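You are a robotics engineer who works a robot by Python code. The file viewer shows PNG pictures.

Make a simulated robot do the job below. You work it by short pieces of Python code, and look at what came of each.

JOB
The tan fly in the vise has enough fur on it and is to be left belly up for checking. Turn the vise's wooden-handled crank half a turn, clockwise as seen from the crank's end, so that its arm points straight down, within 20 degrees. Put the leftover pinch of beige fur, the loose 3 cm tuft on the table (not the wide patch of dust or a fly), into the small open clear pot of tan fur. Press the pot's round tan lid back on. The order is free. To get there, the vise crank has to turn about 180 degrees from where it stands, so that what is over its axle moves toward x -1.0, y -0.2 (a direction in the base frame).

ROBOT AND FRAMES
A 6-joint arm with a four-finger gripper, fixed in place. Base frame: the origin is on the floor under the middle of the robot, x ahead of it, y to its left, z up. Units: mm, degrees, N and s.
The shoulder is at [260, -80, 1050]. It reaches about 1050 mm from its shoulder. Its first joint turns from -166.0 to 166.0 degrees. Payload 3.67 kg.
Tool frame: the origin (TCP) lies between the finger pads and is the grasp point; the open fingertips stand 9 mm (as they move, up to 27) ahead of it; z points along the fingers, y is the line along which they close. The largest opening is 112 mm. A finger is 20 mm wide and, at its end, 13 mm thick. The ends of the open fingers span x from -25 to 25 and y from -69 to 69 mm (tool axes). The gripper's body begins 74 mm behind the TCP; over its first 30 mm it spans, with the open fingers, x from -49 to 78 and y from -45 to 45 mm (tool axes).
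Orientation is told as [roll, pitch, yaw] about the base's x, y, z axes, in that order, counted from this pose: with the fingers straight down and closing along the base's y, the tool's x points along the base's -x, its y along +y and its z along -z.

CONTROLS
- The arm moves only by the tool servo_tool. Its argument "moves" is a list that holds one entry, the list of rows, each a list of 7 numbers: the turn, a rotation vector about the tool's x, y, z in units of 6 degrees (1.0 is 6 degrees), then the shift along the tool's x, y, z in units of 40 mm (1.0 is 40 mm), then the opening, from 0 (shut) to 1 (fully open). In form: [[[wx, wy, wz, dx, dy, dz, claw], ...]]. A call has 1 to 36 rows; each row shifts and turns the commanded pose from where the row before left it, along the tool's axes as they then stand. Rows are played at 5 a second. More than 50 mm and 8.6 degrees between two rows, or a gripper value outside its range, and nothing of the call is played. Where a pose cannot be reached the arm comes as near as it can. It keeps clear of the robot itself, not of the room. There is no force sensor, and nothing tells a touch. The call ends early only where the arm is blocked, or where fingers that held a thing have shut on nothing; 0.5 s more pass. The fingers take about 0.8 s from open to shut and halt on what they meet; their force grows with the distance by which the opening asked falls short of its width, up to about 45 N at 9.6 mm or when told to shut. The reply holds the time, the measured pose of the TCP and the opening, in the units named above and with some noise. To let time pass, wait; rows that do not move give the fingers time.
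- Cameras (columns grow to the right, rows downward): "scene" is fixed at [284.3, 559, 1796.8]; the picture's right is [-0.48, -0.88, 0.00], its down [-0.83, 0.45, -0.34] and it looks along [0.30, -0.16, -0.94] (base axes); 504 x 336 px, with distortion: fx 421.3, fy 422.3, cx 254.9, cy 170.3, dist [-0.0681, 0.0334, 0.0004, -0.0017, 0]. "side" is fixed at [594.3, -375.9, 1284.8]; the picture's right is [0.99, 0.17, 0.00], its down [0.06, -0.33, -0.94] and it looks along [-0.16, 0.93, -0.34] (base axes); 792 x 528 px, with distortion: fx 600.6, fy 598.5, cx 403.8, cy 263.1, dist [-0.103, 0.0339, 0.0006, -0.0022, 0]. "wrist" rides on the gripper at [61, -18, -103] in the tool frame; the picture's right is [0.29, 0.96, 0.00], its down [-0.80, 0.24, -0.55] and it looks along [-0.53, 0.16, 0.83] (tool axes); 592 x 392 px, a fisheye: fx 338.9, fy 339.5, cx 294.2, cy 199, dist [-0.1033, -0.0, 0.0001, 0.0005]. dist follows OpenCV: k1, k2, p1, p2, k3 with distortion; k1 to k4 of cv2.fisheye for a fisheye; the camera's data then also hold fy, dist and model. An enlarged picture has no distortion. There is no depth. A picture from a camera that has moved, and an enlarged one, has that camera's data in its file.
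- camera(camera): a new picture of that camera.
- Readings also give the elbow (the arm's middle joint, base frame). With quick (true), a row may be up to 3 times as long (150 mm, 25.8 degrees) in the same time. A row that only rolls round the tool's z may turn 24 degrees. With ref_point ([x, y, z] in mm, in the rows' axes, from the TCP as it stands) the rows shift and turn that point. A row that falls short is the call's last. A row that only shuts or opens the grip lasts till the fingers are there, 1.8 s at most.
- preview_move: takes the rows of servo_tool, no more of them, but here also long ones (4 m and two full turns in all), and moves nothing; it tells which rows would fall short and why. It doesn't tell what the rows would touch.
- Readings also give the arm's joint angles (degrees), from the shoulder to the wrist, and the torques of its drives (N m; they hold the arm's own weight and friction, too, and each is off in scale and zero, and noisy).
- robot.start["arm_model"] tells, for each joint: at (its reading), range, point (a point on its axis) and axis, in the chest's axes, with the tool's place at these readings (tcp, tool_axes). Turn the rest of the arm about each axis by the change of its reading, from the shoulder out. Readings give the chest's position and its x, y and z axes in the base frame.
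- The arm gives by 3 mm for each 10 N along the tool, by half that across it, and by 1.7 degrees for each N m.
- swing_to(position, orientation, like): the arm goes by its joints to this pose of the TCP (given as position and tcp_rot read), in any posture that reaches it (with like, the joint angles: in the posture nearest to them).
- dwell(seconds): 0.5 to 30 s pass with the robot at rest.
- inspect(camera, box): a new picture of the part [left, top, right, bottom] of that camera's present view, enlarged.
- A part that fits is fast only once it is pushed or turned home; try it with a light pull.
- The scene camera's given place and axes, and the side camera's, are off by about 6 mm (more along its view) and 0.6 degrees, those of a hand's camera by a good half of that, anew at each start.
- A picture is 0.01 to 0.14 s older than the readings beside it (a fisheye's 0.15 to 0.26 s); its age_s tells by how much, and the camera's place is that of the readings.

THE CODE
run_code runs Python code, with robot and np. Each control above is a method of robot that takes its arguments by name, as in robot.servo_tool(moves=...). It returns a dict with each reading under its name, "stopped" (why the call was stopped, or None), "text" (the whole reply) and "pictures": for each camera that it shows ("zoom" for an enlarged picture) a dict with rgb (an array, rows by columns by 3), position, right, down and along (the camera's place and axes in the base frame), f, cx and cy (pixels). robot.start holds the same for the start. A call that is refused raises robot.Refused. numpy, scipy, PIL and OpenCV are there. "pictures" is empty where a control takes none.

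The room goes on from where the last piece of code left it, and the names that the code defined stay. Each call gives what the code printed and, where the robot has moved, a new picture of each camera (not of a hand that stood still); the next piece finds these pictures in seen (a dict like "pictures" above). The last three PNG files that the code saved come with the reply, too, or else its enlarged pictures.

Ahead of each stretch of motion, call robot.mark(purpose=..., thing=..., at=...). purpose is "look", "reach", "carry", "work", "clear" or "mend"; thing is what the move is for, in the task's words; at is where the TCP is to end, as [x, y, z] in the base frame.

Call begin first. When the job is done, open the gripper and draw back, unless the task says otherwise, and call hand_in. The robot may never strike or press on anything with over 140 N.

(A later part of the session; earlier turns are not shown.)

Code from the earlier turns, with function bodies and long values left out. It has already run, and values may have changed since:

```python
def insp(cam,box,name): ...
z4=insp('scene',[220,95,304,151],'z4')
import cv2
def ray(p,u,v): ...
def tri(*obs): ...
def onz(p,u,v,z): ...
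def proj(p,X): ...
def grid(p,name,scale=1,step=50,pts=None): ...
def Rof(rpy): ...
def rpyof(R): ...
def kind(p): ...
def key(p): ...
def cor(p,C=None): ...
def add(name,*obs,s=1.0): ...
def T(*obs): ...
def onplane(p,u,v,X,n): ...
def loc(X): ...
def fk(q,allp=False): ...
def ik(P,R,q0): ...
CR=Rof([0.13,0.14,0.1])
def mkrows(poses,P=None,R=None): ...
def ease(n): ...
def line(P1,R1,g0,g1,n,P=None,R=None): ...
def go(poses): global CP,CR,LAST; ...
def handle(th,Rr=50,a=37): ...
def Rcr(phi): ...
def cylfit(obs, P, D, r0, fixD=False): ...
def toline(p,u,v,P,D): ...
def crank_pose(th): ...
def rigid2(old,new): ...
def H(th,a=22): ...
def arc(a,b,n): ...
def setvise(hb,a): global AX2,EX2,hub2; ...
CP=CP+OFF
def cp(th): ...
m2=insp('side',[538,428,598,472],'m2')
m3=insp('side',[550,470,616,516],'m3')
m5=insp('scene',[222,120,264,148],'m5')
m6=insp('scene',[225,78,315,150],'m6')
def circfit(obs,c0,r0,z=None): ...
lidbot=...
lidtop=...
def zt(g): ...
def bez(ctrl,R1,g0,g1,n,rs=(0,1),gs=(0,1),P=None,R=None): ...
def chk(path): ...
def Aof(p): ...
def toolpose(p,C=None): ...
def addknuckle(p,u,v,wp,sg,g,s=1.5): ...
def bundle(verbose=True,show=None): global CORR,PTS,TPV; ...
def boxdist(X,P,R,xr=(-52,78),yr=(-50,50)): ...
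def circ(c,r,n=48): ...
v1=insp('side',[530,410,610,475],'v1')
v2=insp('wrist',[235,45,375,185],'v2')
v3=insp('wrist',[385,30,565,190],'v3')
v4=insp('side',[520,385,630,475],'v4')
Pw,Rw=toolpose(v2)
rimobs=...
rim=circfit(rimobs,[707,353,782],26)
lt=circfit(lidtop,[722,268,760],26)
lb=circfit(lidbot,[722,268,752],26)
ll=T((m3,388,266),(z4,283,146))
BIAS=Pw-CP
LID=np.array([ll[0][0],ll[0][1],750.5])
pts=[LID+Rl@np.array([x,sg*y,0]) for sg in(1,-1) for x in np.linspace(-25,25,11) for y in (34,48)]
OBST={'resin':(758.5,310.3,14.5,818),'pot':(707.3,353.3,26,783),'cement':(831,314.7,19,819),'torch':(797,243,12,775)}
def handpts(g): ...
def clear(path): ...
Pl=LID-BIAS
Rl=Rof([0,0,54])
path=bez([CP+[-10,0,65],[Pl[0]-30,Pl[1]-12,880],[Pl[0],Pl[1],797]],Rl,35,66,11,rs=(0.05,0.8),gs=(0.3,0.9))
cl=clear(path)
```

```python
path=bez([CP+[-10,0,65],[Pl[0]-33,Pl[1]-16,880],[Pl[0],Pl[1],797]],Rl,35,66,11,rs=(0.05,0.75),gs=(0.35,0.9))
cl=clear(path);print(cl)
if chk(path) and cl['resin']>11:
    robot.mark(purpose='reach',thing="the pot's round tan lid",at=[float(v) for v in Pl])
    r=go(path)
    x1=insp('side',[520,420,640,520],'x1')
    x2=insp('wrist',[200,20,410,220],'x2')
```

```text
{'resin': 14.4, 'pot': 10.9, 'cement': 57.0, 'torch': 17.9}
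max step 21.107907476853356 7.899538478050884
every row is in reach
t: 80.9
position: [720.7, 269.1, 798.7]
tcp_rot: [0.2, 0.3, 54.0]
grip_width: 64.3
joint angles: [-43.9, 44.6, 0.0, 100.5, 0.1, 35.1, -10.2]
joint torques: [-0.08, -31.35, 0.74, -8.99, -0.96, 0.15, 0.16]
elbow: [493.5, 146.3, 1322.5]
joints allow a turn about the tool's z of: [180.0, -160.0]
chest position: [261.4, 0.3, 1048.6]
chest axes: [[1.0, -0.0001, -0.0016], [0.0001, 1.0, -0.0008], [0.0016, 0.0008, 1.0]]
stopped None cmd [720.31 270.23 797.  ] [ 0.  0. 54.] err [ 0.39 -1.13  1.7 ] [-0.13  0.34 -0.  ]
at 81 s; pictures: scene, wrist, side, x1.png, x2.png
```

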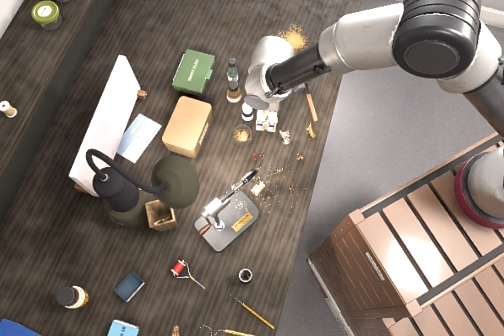

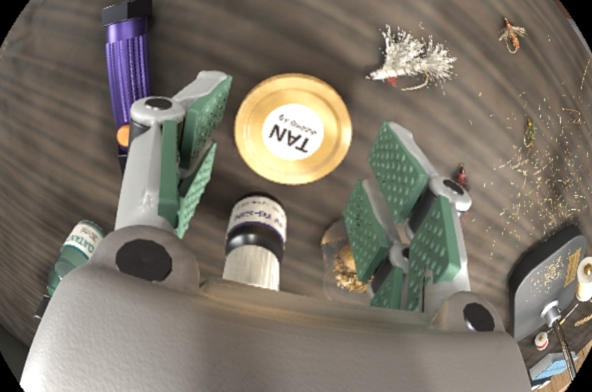

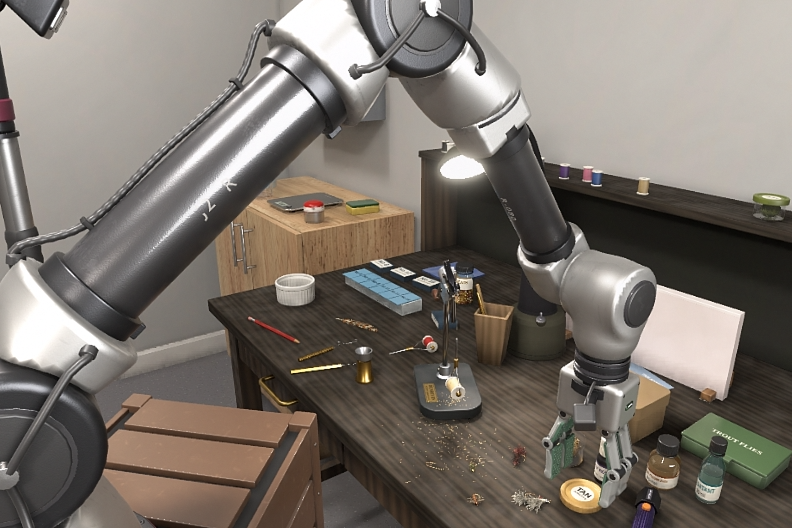

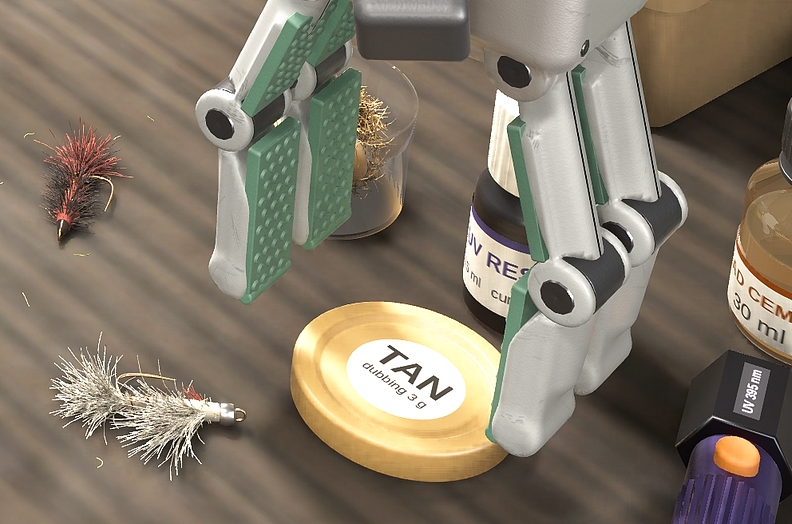

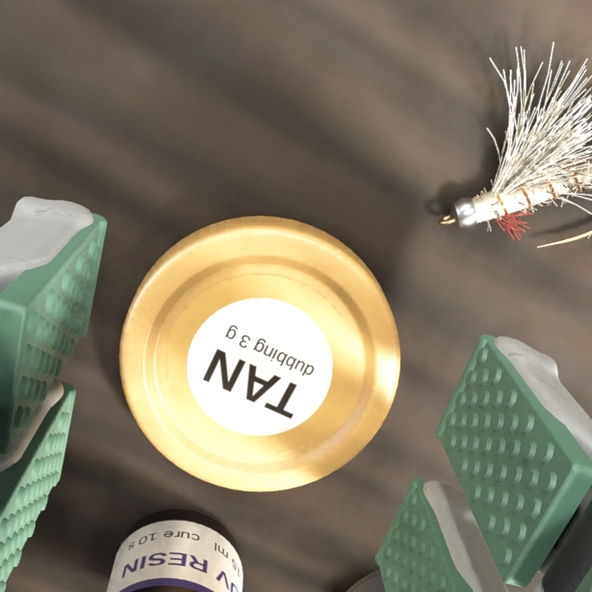

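```python
addknuckle(x1,219,124,x2,1,64.3);addknuckle(x1,557,298,x2,-1,64.3)
add('greyhook',(x2,537,247),s=2)
def label_pts(p,seed,thr=28):
    rgb=p['rgb'].astype(int);m=((rgb[...,0]-rgb[...,2])<thr).astype(np.uint8)
    n,lab=cv2.connectedComponents(m);mm=(lab==lab[seed[1],seed[0]]).astype(np.uint8)
    c=max(cv2.findContours(mm,cv2.RETR_EXTERNAL,cv2.CHAIN_APPROX_NONE)[0],key=len)[:,0]
    return [(p,float(u),float(v)) for u,v in c[::max(1,len(c)//40)]]
def label_center(p,seed,z,thr=40):
    c,e=circfit(label_pts(p,seed,thr),[*onz(cor(p),*seed,z)],13,z=z);return proj(cor(p),np.array([c[0],c[1],z]))[0],c[3],e
A_=label_center(x2,(260,312),757.6);B_=label_center(m3,(300,205),757.6);print(A_,B_)
add('lidlab',(x2,*A_[0]),s=1);add('lidlab',(m3,*B_[0]),s=1.5);add('lidlab',(z4,283,146),s=1.5)
bundle(show=['g1','lidlab','greyhook'])
Pw,Rw=toolpose(x2);print(Pw,rpyof(Rw),Pw-CP);print('lid in tool',Rw.T@(PTS['lidlab']-Pw),'world diff',PTS['lidlab']-Pw,'table',Pw[2]-PTS['g1'][2])
```

```text
(array([259.25, 369.95]), np.float64(14.626237330762976), np.float64(0.22035963312530704)) (array([386.13, 264.71]), np.float64(14.62236583399827), np.float64(0.09500479007234652))
scene [-0.29  0.1   2.54  0.14  0.69  0.  ] [2.92 2.63 1.9  0.14 0.16 0.12]
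side [ 1.78 -1.67  5.27  0.47  0.22  0.14] [1.87 2.24 1.27 0.14 0.12 0.08]
wrist [-0.16  4.77 -3.23  0.02  0.17 -0.02] [0.26 0.52 0.67 0.13 0.11 0.1 ]
[ 117.8  497.4 1257.5] [-0.34  0.34  0.02 -0.15 -0.09 -0.18] [0.77 0.69 0.66 0.13 0.13 0.13]
[ 371.5  490.5 1096.2] [-0.13  0.67 -0.48  0.1   0.05  0.26] [0.59 0.69 0.59 0.13 0.12 0.13]
[448.4 362.8 916.4] [-0.01 -0.32  0.32 -0.01  0.02 -0.01] [0.49 0.52 0.6  0.16 0.15 0.16]
[448.6 361.9 884. ] [-0.26 -0.42  0.06  0.04 -0.03 -0.  ] [0.49 0.51 0.61 0.17 0.16 0.17]
[700.1 208.3 902.5] [-0.13 -0.12  0.4  -0.05  0.04  0.01] [0.54 0.53 0.62 0.16 0.15 0.16]
[732.9 312.6 915.4] [ 0.3  -0.05 -0.27  0.08  0.01 -0.06] [0.52 0.5  0.54 0.16 0.15 0.14]
[735.6 307.  928.8] [-0.07  0.2   0.02 -0.02 -0.04  0.05] [0.6  0.61 0.59 0.15 0.14 0.15]
[735.6 307.1 928.8] [ 0.03  0.41 -0.08 -0.04  0.02  0.02] [0.57 0.52 0.7  0.17 0.17 0.17]
g1 [640.51 313.15 750.54] [0.48 0.7  0.93] [0.01 0.04 0.02]
greyhook [663.57 264.08 753.49] [0.48 0.65 0.89] [0.66 0.26 0.65 0.7  0.32]
lidlab [720.97 268.22 758.35] [0.5  0.76 0.95] [0.28 0.17 0.45]
fix [0.42 0.34 0.31 0.49 0.49 0.59 0.84 0.44 0.19 0.43 0.68 0.37 0.33 0.97
 0.72 0.48 0.2  0.21 0.24 0.13 0.25 0.7  0.73 0.45 0.2  1.07 0.66 0.55
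 0.24 0.44 0.34 0.37 0.65 0.85] {'xp': 25.64, 'yp': 28.17, 'zp': -77.93, 'xk': 26.08, 'yk50': 38.04, 'zk50': -22.94, 'zt50': 26.0}
[721.48 268.35 800.33] [ 0.11  0.17 53.96] [ 1.17 -1.88  3.33]
lid in tool [ 0.28  0.26 41.98] world diff [ -0.52  -0.13 -41.97] table 49.792494074813476
at 81 s; pictures: none, as the robot has not moved
```

```python
Pl=CP+np.array([-0.3,-0.1,-22.4])
robot.mark(purpose='reach',thing="the pot's round tan lid",at=[float(v) for v in Pl])
r=go(line(Pl,CR,65,65,3)+[(Pl,CR,47.5)])
y1=insp('side',[520,420,640,520],'y1')
y2=insp('wrist',[200,40,410,240],'y2')
```

```text
t: 83.1
position: [720.4, 269.4, 777.1]
tcp_rot: [0.3, 0.5, 54.0]
grip_width: 57.3
joint angles: [-44.0, 47.0, 0.0, 100.3, 0.1, 33.0, -10.1]
joint torques: [-1.08, -32.17, 1.17, -8.99, -0.84, 0.15, 0.15]
elbow: [502.2, 155.5, 1315.2]
joints allow a turn about the tool's z of: [180.0, -160.0]
chest position: [261.5, 0.4, 1048.6]
chest axes: [[1.0, 0.0, -0.0016], [0.0, 1.0, -0.0008], [0.0016, 0.0008, 1.0]]
stopped None cmd [720.01 270.13 774.6 ] [ 0.  0. 54.] err [ 0.39 -0.73  2.5 ] [-0.23  0.54 -0.  ]
at 83 s; pictures: scene, wrist, side, y1.png, y2.png
```

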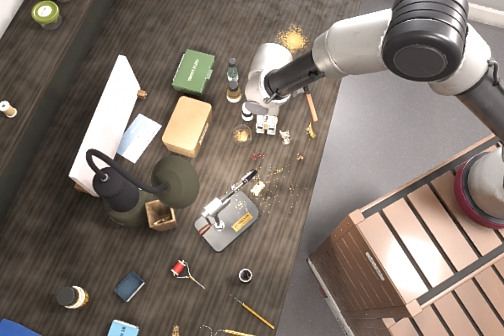

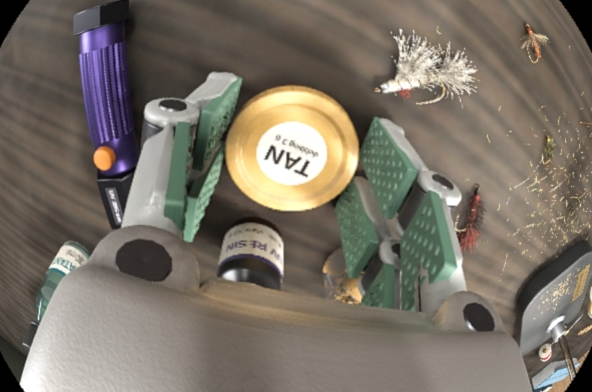

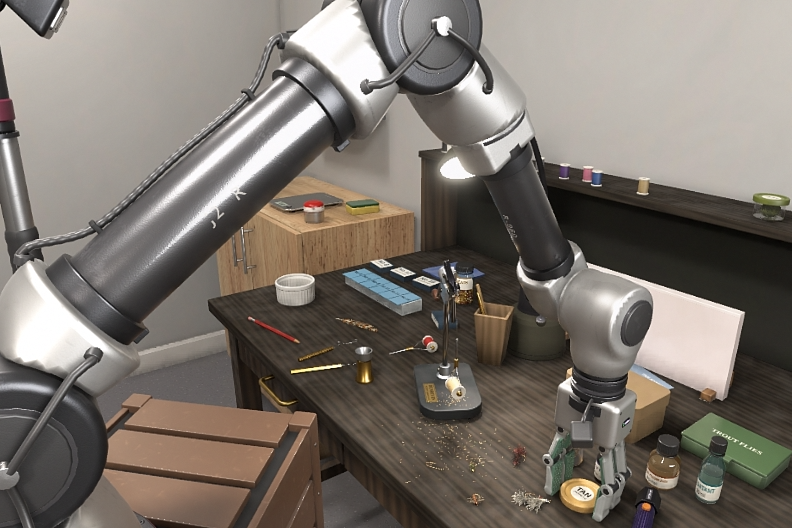

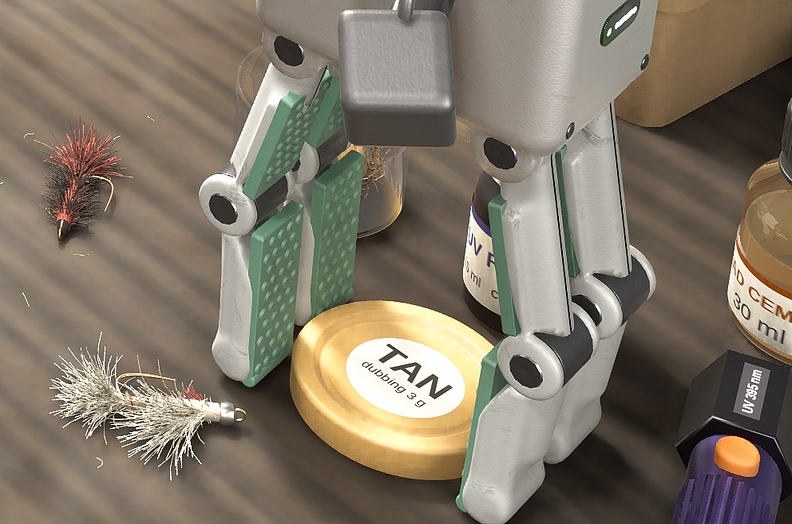

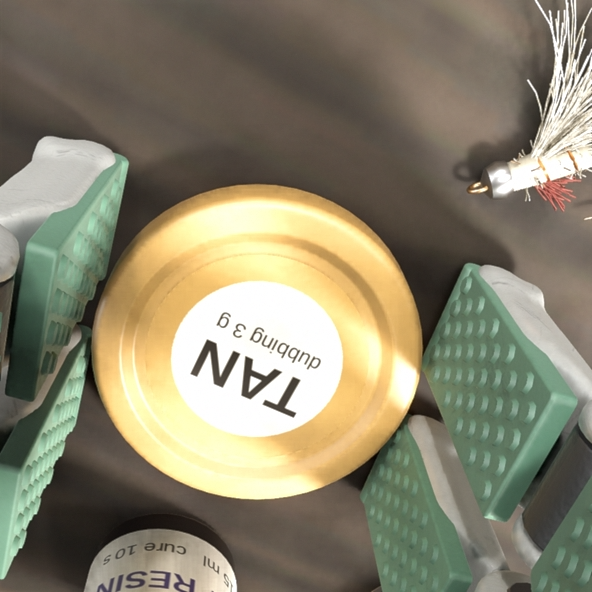

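```python
rim=circfit(rimobs,[707,353,782],26);print(rim)
GL=47.5
Rp=Rof([0,0,105]);Pp=rim[0][:3]-np.array([1.0,-1.6,0]);Pp[2]=815
path=bez([CP+[0,0,60],[690,280,870],[Pp[0]-6,Pp[1],855],Pp],Rp,57.3,57.3,12,rs=(0.3,0.92))
cl=clear(path);print(cl,clear([(Pp-[0,0,16],Rp,66)]))
path=[(p,R,GL) for p,R,g in path]
if chk(path) and cl['resin']>9:
    robot.mark(purpose='carry',thing="the pot's round tan lid",at=[float(Pp[0]),float(Pp[1]),802.])
    r=go(path)
    aa1=insp('side',[515,385,635,485],'aa1')
    aa2=insp('wrist',[200,30,410,240],'aa2')
```

```text
(array([707.19, 353.18, 783.39,  24.98]), np.float64(0.7412785943395583))
{'resin': -0.9, 'pot': 8.7, 'cement': 53.4, 'torch': 19.3} {'resin': 14.3, 'pot': 6.9, 'cement': 50.8, 'torch': 92.4}
max step 17.447976900068497 9.02077732974911
every row is in reach
at 83 s; pictures: scene, wrist, side
```

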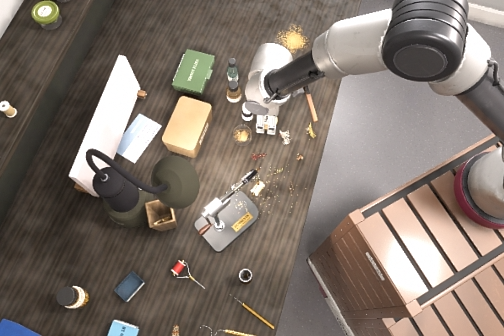

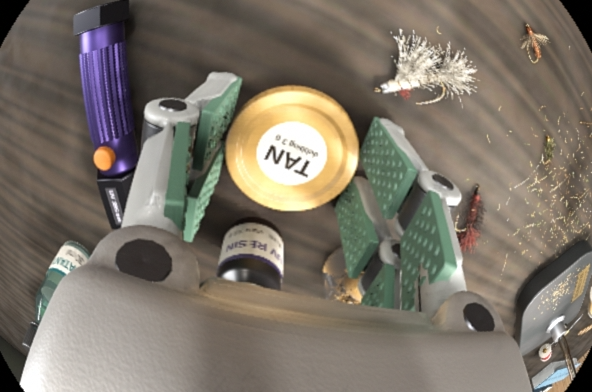

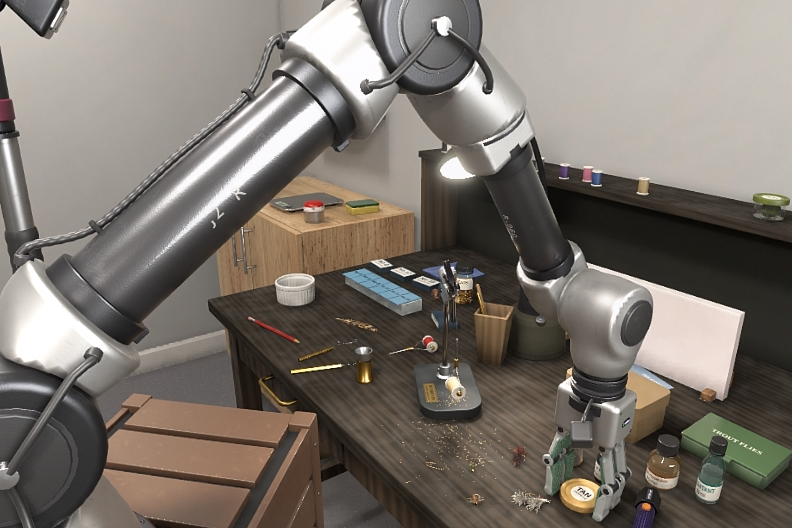

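```python
for dx,dz in [(15,10),(25,15),(30,25),(35,35)]:
    path=bez([CP+[-4,-4,60+dz],[690-dx,280,870+dz],[Pp[0]-6-dx*.6,Pp[1]+6,855+dz],Pp],Rp,57.3,57.3,14,rs=(0.28,0.92))
    cl=clear(path);print(dx,dz,cl)
    if cl['resin']>13: break
path=[(p,R,GL) for p,R,g in path]
if chk(path) and cl['resin']>11:
    robot.mark(purpose='carry',thing="the pot's round tan lid",at=[float(Pp[0]),float(Pp[1]),802.])
    r=go(path)
    aa1=insp('side',[515,385,635,485],'aa1')
    aa2=insp('wrist',[200,30,410,240],'aa2')
```

```text
15 10 {'resin': 8.3, 'pot': 8.7, 'cement': 53.3, 'torch': 19.2}
25 15 {'resin': 10.6, 'pot': 8.7, 'cement': 53.6, 'torch': 19.3}
30 25 {'resin': 11.9, 'pot': 8.7, 'cement': 54.0, 'torch': 19.5}
35 35 {'resin': 13.4, 'pot': 8.7, 'cement': 54.4, 'torch': 19.7}
max step 20.939011974453603 7.504099854227412
every row is in reach
t: 86.5
position: [706.6, 353.7, 816.5]
tcp_rot: [0.2, 0.1, 104.8]
grip_width: 57.3
joint angles: [-50.5, 47.1, 0.0, 91.1, 0.1, 41.9, -54.3]
joint torques: [-1.62, -33.22, 1.38, -10.45, -1.2, 0.08, 0.17]
elbow: [471.8, 183.2, 1309.4]
joints allow a turn about the tool's z of: [220.0, -110.0]
chest position: [261.4, 0.6, 1048.6]
chest axes: [[1.0, 0.0001, -0.0016], [-0.0001, 1.0, -0.0011], [0.0016, 0.0011, 1.0]]
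stopped None cmd [706.19 354.78 815.  ] [  0.   0. 105.] err [ 0.41 -1.08  1.5 ] [-0.15  0.17 -0.2 ]
at 87 s; pictures: scene, wrist, side, aa1.png, aa2.png
```

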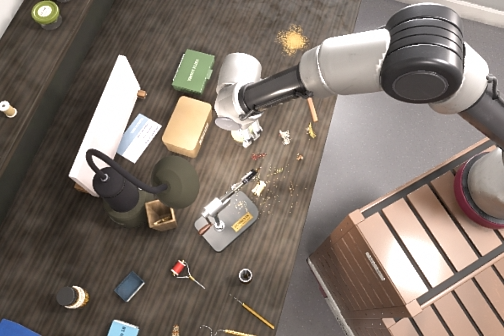

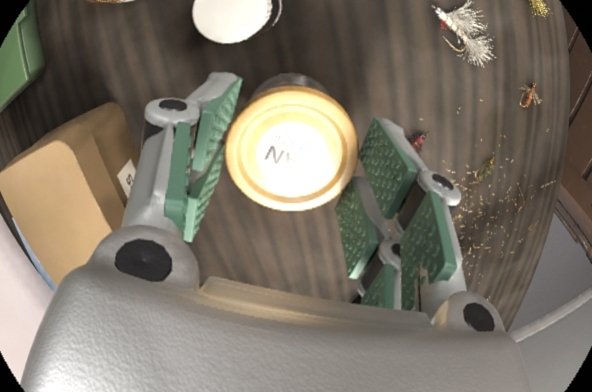

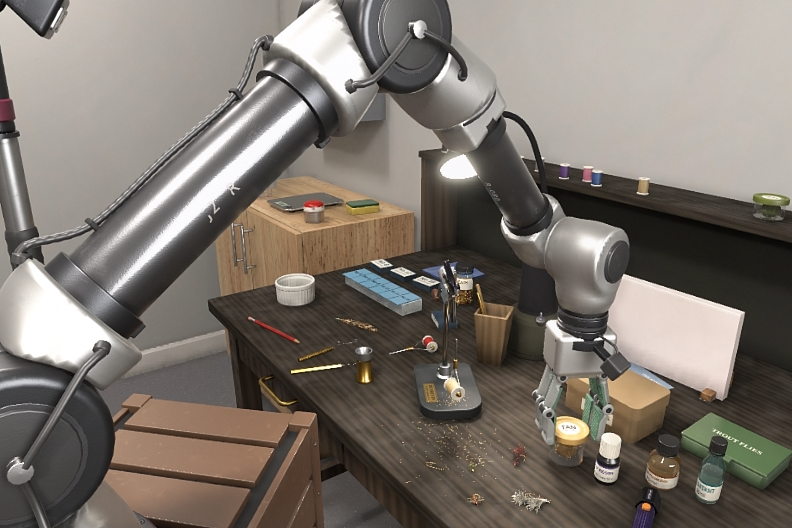

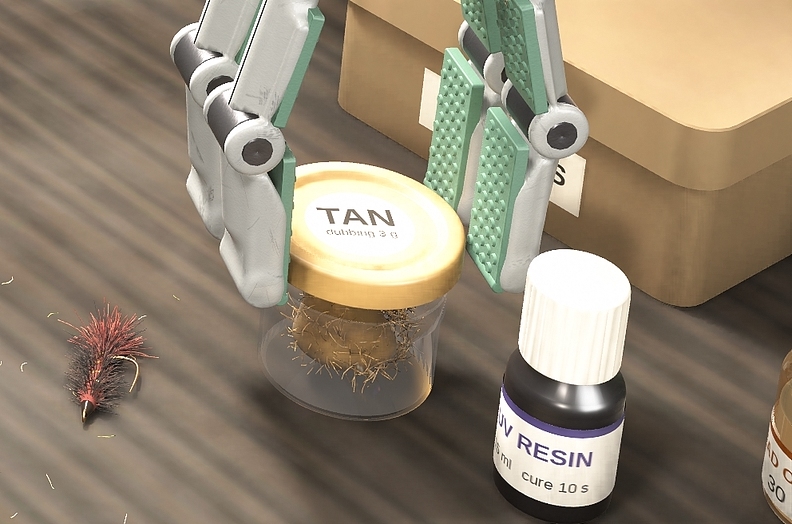

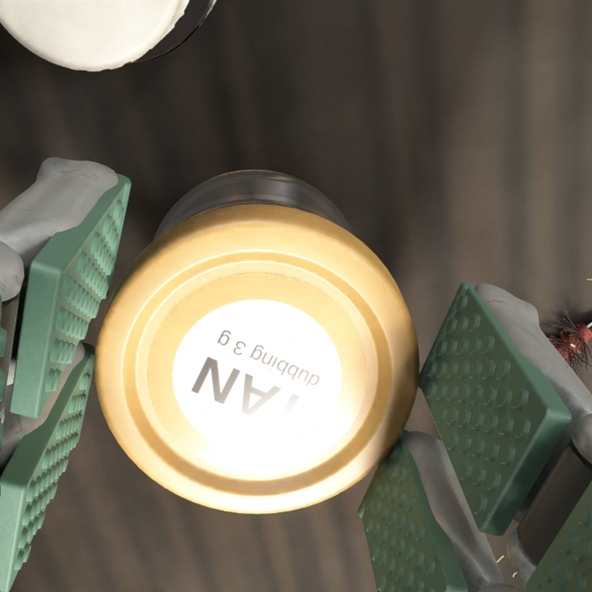

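```python
aa3=insp('wrist',[385,0,565,190],'aa3')
aa4=insp('side',[535,410,605,472],'aa4')
aa5=insp('wrist',[240,60,345,110],'aa5')
print(aa2['position'],aa3['position'],aa5['position'])
```

```text
[741.4 299.7 918.7] [741.4 299.7 918.7] [741.4 299.7 918.7]
at 87 s; pictures: aa3.png, aa4.png, aa5.png
```

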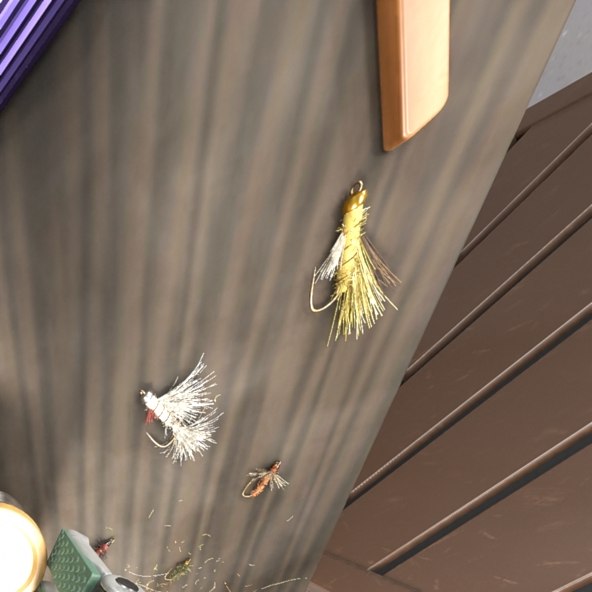

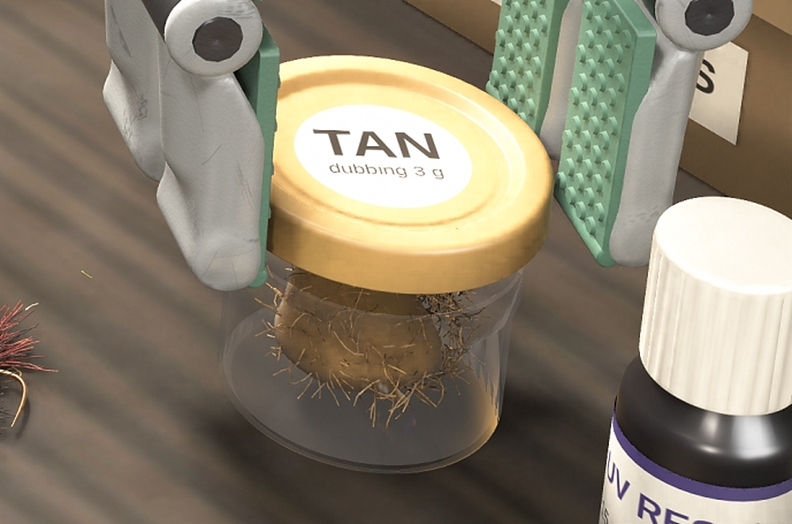

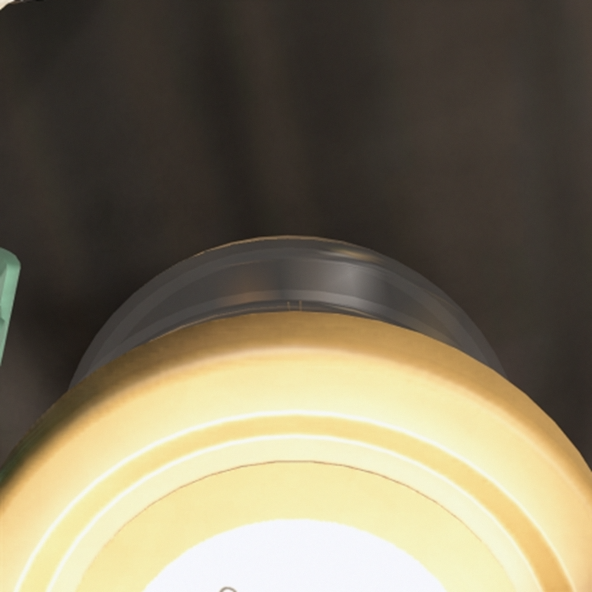

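```python
addknuckle(aa1,257,151.5,aa2,1,57.3);addknuckle(aa1,561.5,136,aa2,-1,57.3)
for n,uv in [('g2',(152,513)),('g3',(168,525)),('g5',(206,535)),('greyhook',(146,432))]: add(n,(aa3,*uv),s=1.2)
bundle(show=['g1'])
Pw,Rw=toolpose(aa2);print(Pw,rpyof(Rw),Pw-CP)
rim=circfit(rimobs,[707,353,782],26);print('rim',rim)
botw=[(v2,u/2-.25,v/2-.25) for u,v in [(570,64),(400,102),(280,192),(700,90),(800,160)]]
botn=[(aa5,295,236),(aa5,180,262),(aa5,110,320),(aa5,410,268),(aa5,480,330)]
bots=[(aa4,222,352),(aa4,250,412),(aa4,320,458),(aa4,400,472),(aa4,460,458),(aa4,497,425)]
print('bot old',circfit(botw+bots,[707,353,751],24),'bot now',circfit(botn+bots,[707,353,751],24))
lp=label_pts(aa4,(380,115),40)
lw=[(aa5,295,518),(aa5,200,541),(aa5,150,585),(aa5,400,547),(aa5,440,587),(aa2,173,380),(aa2,185,420),(aa2,340,360)]
L=circfit(lp+lw,[707,353,799],14.6);print('label',L,Rw.T@(L[0][:3]-Pw))
lb2=circfit([(aa4,300,270),(aa4,380,291),(aa4,450,292),(aa4,510,273),(aa4,540,247)],[707,353,791],27.8,z=L[0][2]-7.8);print(lb2)
grid(aa4,'aa4o',1.3,pts=proj(cor(aa4),np.r_[circ(rim[0][:3],rim[0][3]),circ([*rim[0][:2],L[0][2]],14.6),circ([*rim[0][:2],L[0][2]-7.8],27.8)]))
grid(aa2,'aa2o',1.5,pts=proj(cor(aa2),np.r_[circ([*rim[0][:2],751],23.5),circ([*rim[0][:2],L[0][2]],14.6),circ([*rim[0][:2],L[0][2]-7.8],27.8)]))
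```

```text
scene [ 0.27  0.22  2.19  0.14  0.64 -0.  ] [2.91 2.63 1.89 0.14 0.16 0.12]
side [ 1.59 -2.01  4.98  0.45  0.23  0.11] [1.84 2.23 1.24 0.14 0.11 0.07]
wrist [-0.13  4.7  -3.27 -0.02  0.17  0.01] [0.26 0.52 0.66 0.13 0.11 0.1 ]
[ 117.8  497.4 1257.5] [-0.29  0.28  0.01 -0.13 -0.07 -0.21] [0.76 0.69 0.66 0.13 0.12 0.13]
[ 371.5  490.5 1096.2] [-0.14  0.77 -0.45  0.12  0.02  0.23] [0.59 0.71 0.58 0.13 0.12 0.12]
[448.4 362.8 916.4] [-0.07 -0.34  0.29  0.    0.   -0.02] [0.49 0.52 0.6  0.16 0.15 0.16]
[448.6 361.9 884. ] [-0.33 -0.45  0.06  0.05 -0.05 -0.01] [0.49 0.51 0.61 0.17 0.16 0.17]
[700.1 208.3 902.5] [-0.27  0.02  0.5  -0.08  0.02  0.  ] [0.53 0.51 0.62 0.16 0.15 0.16]
[732.9 312.6 915.4] [ 0.09  0.02 -0.17  0.08 -0.05 -0.11] [0.51 0.47 0.51 0.16 0.15 0.14]
[735.6 307.  928.8] [-0.29  0.15  0.19 -0.03 -0.09  0.02] [0.6  0.6  0.57 0.15 0.14 0.15]
[735.6 307.1 928.8] [-0.11  0.45 -0.18 -0.04  0.01  0.02] [0.56 0.5  0.7  0.17 0.17 0.17]
[741.4 299.7 918.7] [ 0.98 -0.08 -0.18 -0.07  0.28  0.16] [0.63 0.48 0.54 0.16 0.2  0.16]
g1 [640.72 313.49 750.3 ] [0.47 0.68 0.9 ] [0.02 0.07 0.05]
fix [0.39 0.27 0.26 0.44 0.53 0.49 0.83 0.51 0.18 0.48 0.65 0.42 0.38 0.95
 0.68 0.44 0.23 0.23 0.23 0.14 0.17 0.71 0.6  0.44 0.25 1.22 0.64 0.41
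 0.21 0.59 0.58 0.43 0.8  0.94 1.54 0.66] {'xp': 25.71, 'yp': 28.17, 'zp': -77.95, 'xk': 26.12, 'yk50': 38.02, 'zk50': -22.95, 'zt50': 25.99}
[706.83 353.51 817.35] [  0.52   0.01 104.74] [ 0.64 -1.27  2.35]
rim (array([707.43, 353.49, 783.26,  25.  ]), np.float64(0.740932560328023))
bot old (array([707.58, 352.8 , 752.43,  23.41]), np.float64(0.6702418263113294)) bot now (array([707.53, 352.31, 752.8 ,  23.4 ]), np.float64(0.6519452088519451))
label (array([707.02, 353.6 , 798.13,  14.68]), np.float64(0.5767195202806104)) [-0.03 -0.38 19.22]
(array([706.34, 354.87, 790.33,  28.86]), np.float64(0.0983508111246465))
at 87 s; pictures: aa4o.png, aa2o.png
```

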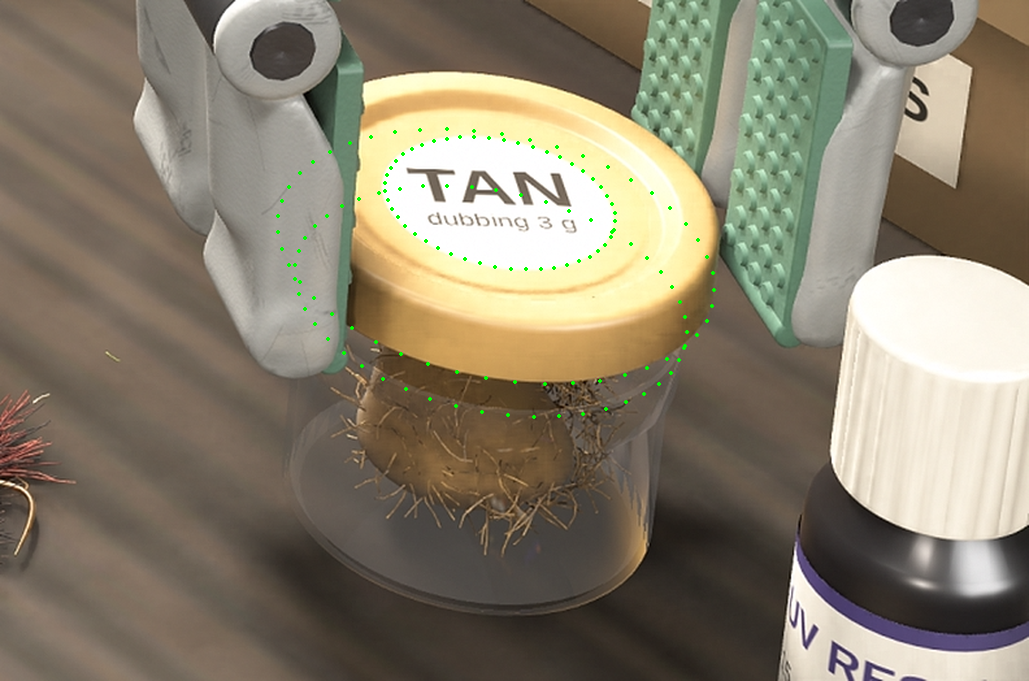

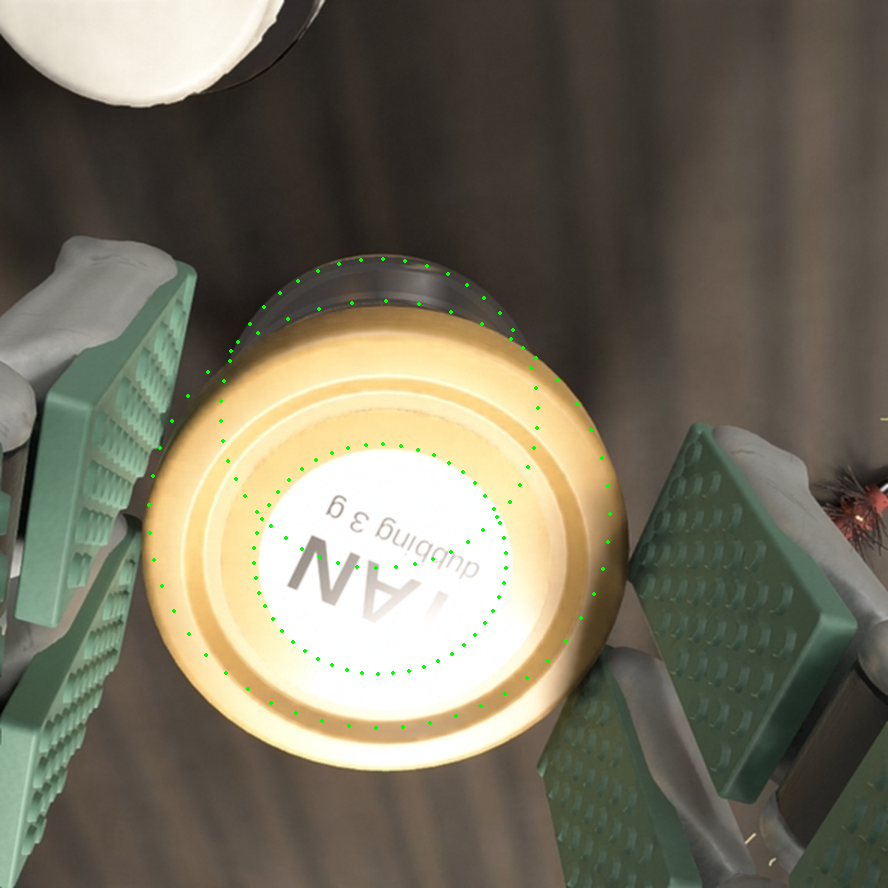

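```python
Ph=CP+np.array([0.45,-0.6,0])
robot.mark(purpose='work',thing="the pot's round tan lid",at=[float(Ph[0]),float(Ph[1]),802.])
r=go([(Ph+[0,0,-d],CR,GL) for d in (3,6,9,12,15,17)])
bb1=insp('side',[535,410,605,472],'bb1')
bb2=insp('wrist',[200,30,410,240],'bb2')
```

```text
t: 88.1
position: [708.8, 354.3, 803.5]
tcp_rot: [0.2, 0.2, 105.1]
grip_width: 57.3
joint angles: [-50.6, 48.4, 0.0, 91.0, -0.1, 40.9, -54.4]
joint torques: [-1.39, -27.07, 1.32, -7.53, -0.52, -0.35, -0.01]
elbow: [478.0, 187.8, 1299.4]
joints allow a turn about the tool's z of: [220.0, -110.0]
chest position: [261.1, 0.2, 1048.7]
chest axes: [[1.0, 0.0, -0.0012], [0.0, 1.0, -0.0007], [0.0012, 0.0007, 1.0]]
stopped None cmd [706.64 354.18 798.  ] [  0.   0. 105.] err [2.16 0.12 5.5 ] [-0.25  0.14  0.1 ]
at 88 s; pictures: scene, wrist, side, bb1.png, bb2.png
```

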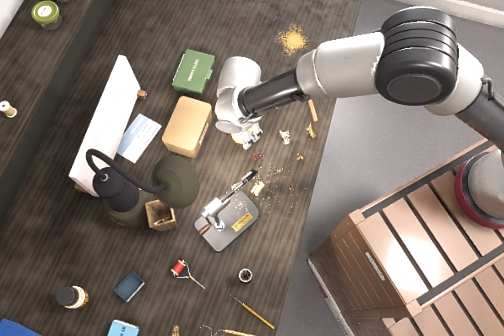

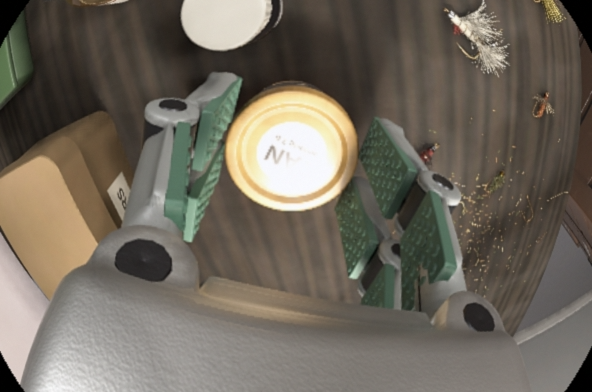

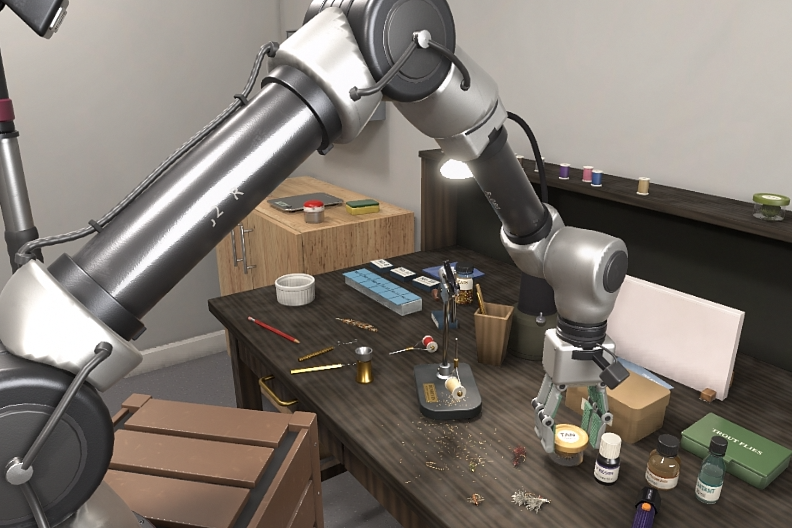

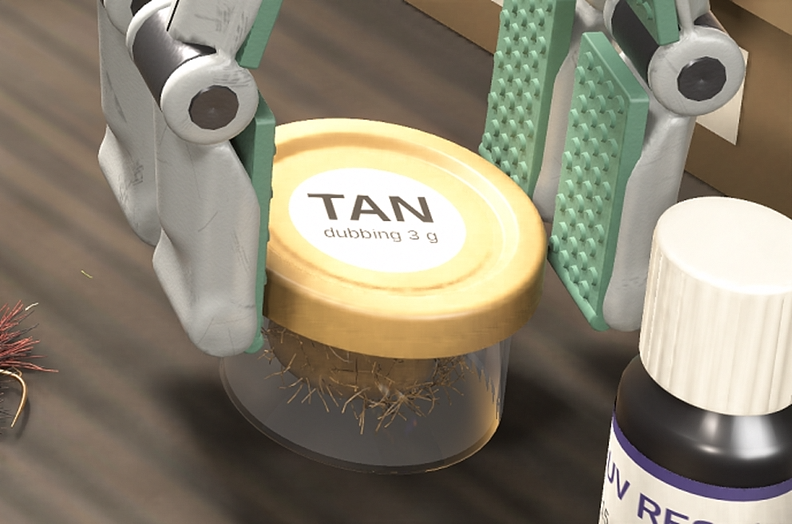

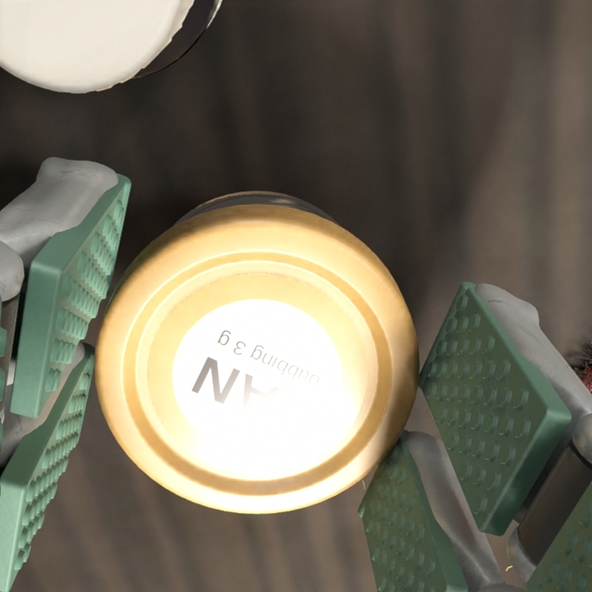

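```python
def labz(p,seed):
    c,e=circfit(label_pts(p,seed,40),[707,353,785],14.6,z=785);uv=proj(cor(p),np.array([c[0],c[1],785.]))[0]
    return onplane(p,*uv,np.array([707.5,353.,0]),np.array([0,1.,0]))
print(labz(bb1,(375,180)))
r=go([(CP+[0,0,-d],CR,GL) for d in (3,6,8,8)])
cc1=insp('side',[535,410,605,472],'cc1')
print(labz(cc1,(375,186)))
```

```text
[707.22 353.   785.63]
t: 89.2
position: [709.3, 354.8, 803.3]
tcp_rot: [0.4, 0.1, 105.4]
grip_width: 57.3
joint angles: [-50.5, 48.6, 0.0, 90.6, 0.2, 41.0, -54.9]
joint torques: [1.59, -17.61, 1.59, -4.35, -0.43, -0.65, 0.1]
elbow: [479.4, 183.8, 1297.9]
joints allow a turn about the tool's z of: [220.0, -110.0]
chest position: [261.2, 0.5, 1049.0]
chest axes: [[1.0, 0.0, -0.0007], [0.0, 1.0, -0.0003], [0.0007, 0.0003, 1.0]]
stopped None cmd [706.64 354.18 790.  ] [  0.   0. 105.] err [ 2.66  0.62 13.3 ] [-0.2   0.36  0.4 ]
[707.59 353.   785.76]
at 89 s; pictures: scene, wrist, side, cc1.png
```

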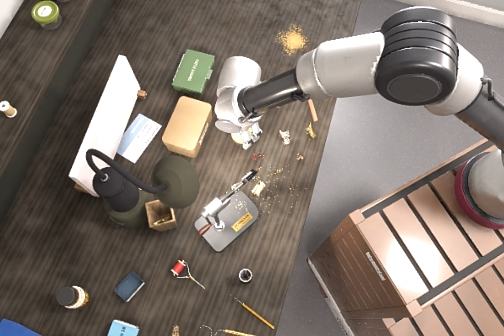

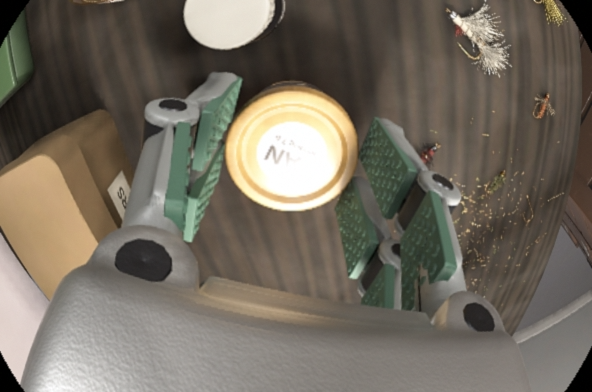

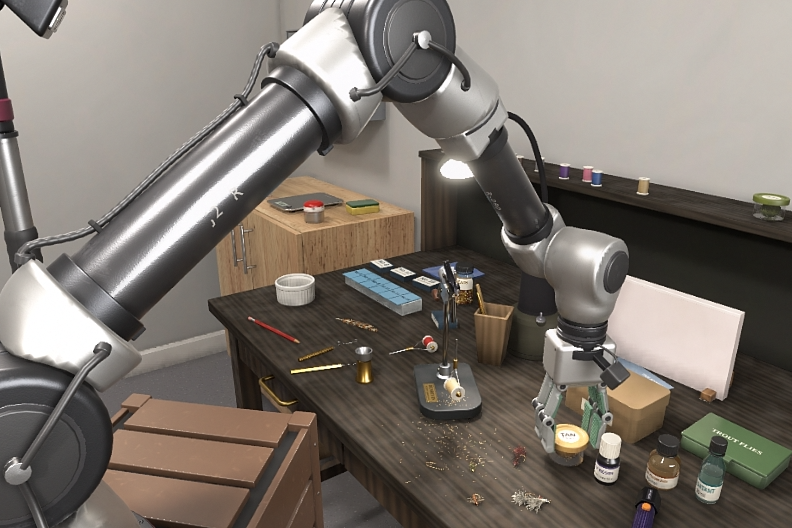

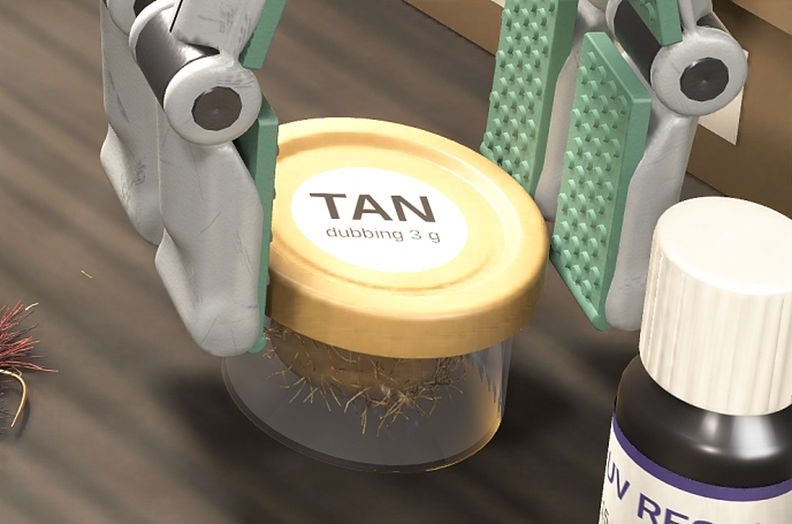

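```python
Pu=CP.copy();Pu[2]=808
robot.mark(purpose='work',thing="the pot's round tan lid",at=[float(v) for v in Pu])
r=go(line(Pu,CR,GL,GL,4))
dd1=insp('side',[535,410,605,472],'dd1')
print(labz(dd1,(375,150)))
```

```text
t: 90.5
position: [707.8, 353.4, 811.2]
tcp_rot: [0.3, 0.1, 105.4]
grip_width: 57.3
joint angles: [-50.5, 47.7, 0.0, 91.2, -0.1, 41.2, -54.6]
joint torques: [0.45, -32.6, 1.56, -9.81, -1.02, 0.19, 0.17]
elbow: [474.1, 183.7, 1305.0]
joints allow a turn about the tool's z of: [220.0, -110.0]
chest position: [261.0, 1.0, 1049.5]
chest axes: [[1.0, 0.0, -0.0015], [0.0, 1.0, -0.001], [0.0015, 0.001, 1.0]]
stopped None cmd [706.64 354.18 808.  ] [  0.   0. 105.] err [ 1.16 -0.78  3.2 ] [-0.18  0.26  0.4 ]
[707.19 353.   792.35]
at 91 s; pictures: scene, wrist, side, dd1.png
```

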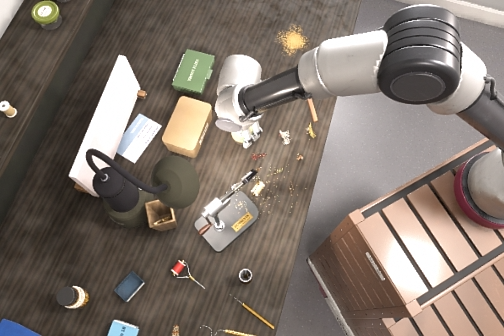

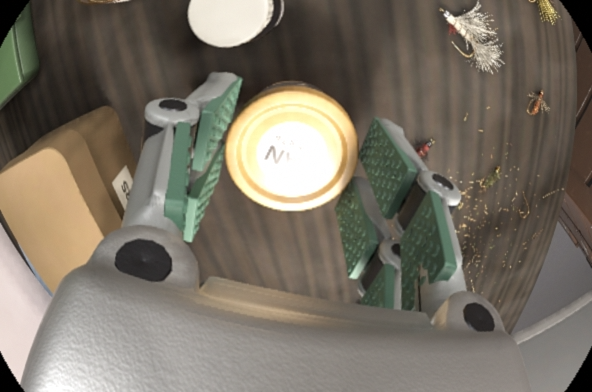

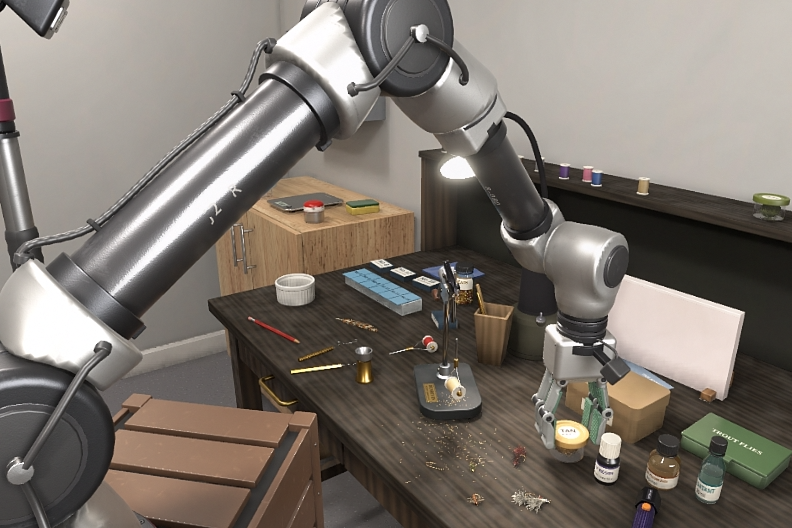

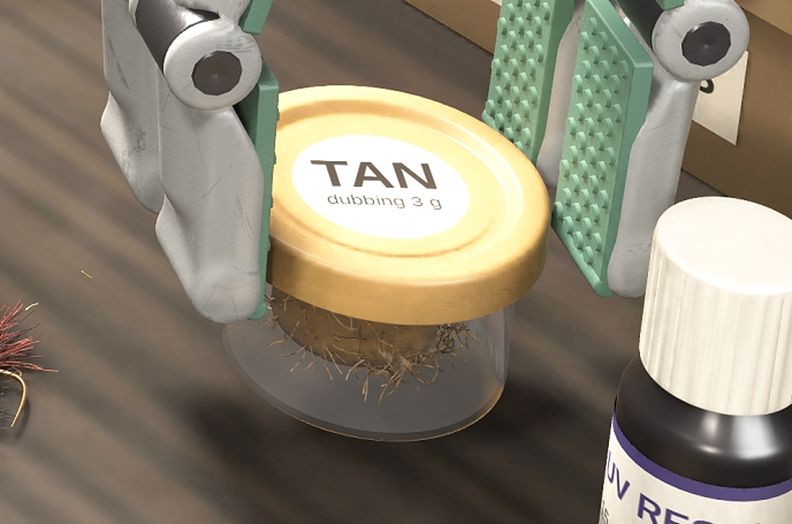

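```python
Ps=CP.copy();Ps[2]=800.3
robot.mark(purpose='carry',thing='the closed pot of tan fur',at=[float(v) for v in Ps])
r=go(line(Ps,CR,GL,GL,3))
Pe=np.array([680,290,950.])
robot.mark(purpose='clear',thing='the closed pot of tan fur',at=[float(v) for v in Pe])
path=[(CP.copy(),CR,68)]+bez([CP+[0,0,70],CP+[-4,0,125],Pe],CR,68,100,8,gs=(0.5,1))
cl=clear(path);print(cl)
if chk(path) and cl['resin']>9:
    r=go(path)
    ee1=insp('side',[535,415,605,477],'ee1')
    ee2=insp('side',[425,255,470,312],'ee2')
    ee3=insp('scene',[175,85,325,255],'ee3')
```

```text
t: 91.5
position: [706.0, 353.7, 805.3]
tcp_rot: [0.4, 0.2, 105.4]
grip_width: 57.3
joint angles: [-50.5, 48.3, 0.0, 91.1, 0.0, 40.8, -54.7]
joint torques: [1.66, -31.89, 0.51, -9.38, -1.03, -0.19, 0.17]
elbow: [479.0, 186.0, 1303.3]
joints allow a turn about the tool's z of: [220.0, -110.0]
chest position: [260.9, 0.9, 1049.6]
chest axes: [[1.0, 0.0, -0.0014], [0.0, 1.0, -0.001], [0.0014, 0.001, 1.0]]
stopped None cmd [706.64 354.18 800.3 ] [  0.   0. 105.] err [-0.64 -0.48  5.  ] [-0.3   0.33  0.4 ]
{'resin': 13.5, 'pot': 7.8, 'cement': 49.4, 'torch': 91.7}
max step 29.220777942697516 0.0
every row is in reach
t: 94.4
position: [679.6, 289.2, 952.3]
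tcp_rot: [0.3, 0.1, 105.3]
grip_width: 99.8
joint angles: [-48.5, 28.9, 0.0, 101.1, 0.0, 50.1, -56.7]
joint torques: [0.32, -27.24, 1.09, -11.5, -1.28, 0.18, 0.1]
elbow: [419.1, 97.5, 1402.5]
joints allow a turn about the tool's z of: [230.0, -110.0]
chest position: [261.0, 0.7, 1049.5]
chest axes: [[1.0, 0.0001, -0.0015], [-0.0001, 1.0, -0.0007], [0.0015, 0.0007, 1.0]]
stopped None cmd [680. 290. 950.] [  0.   0. 105.] err [-0.4 -0.8  2.3] [-0.17  0.26  0.3 ]
at 95 s; pictures: scene, wrist, side, ee1.png, ee2.png, ee3.png
```

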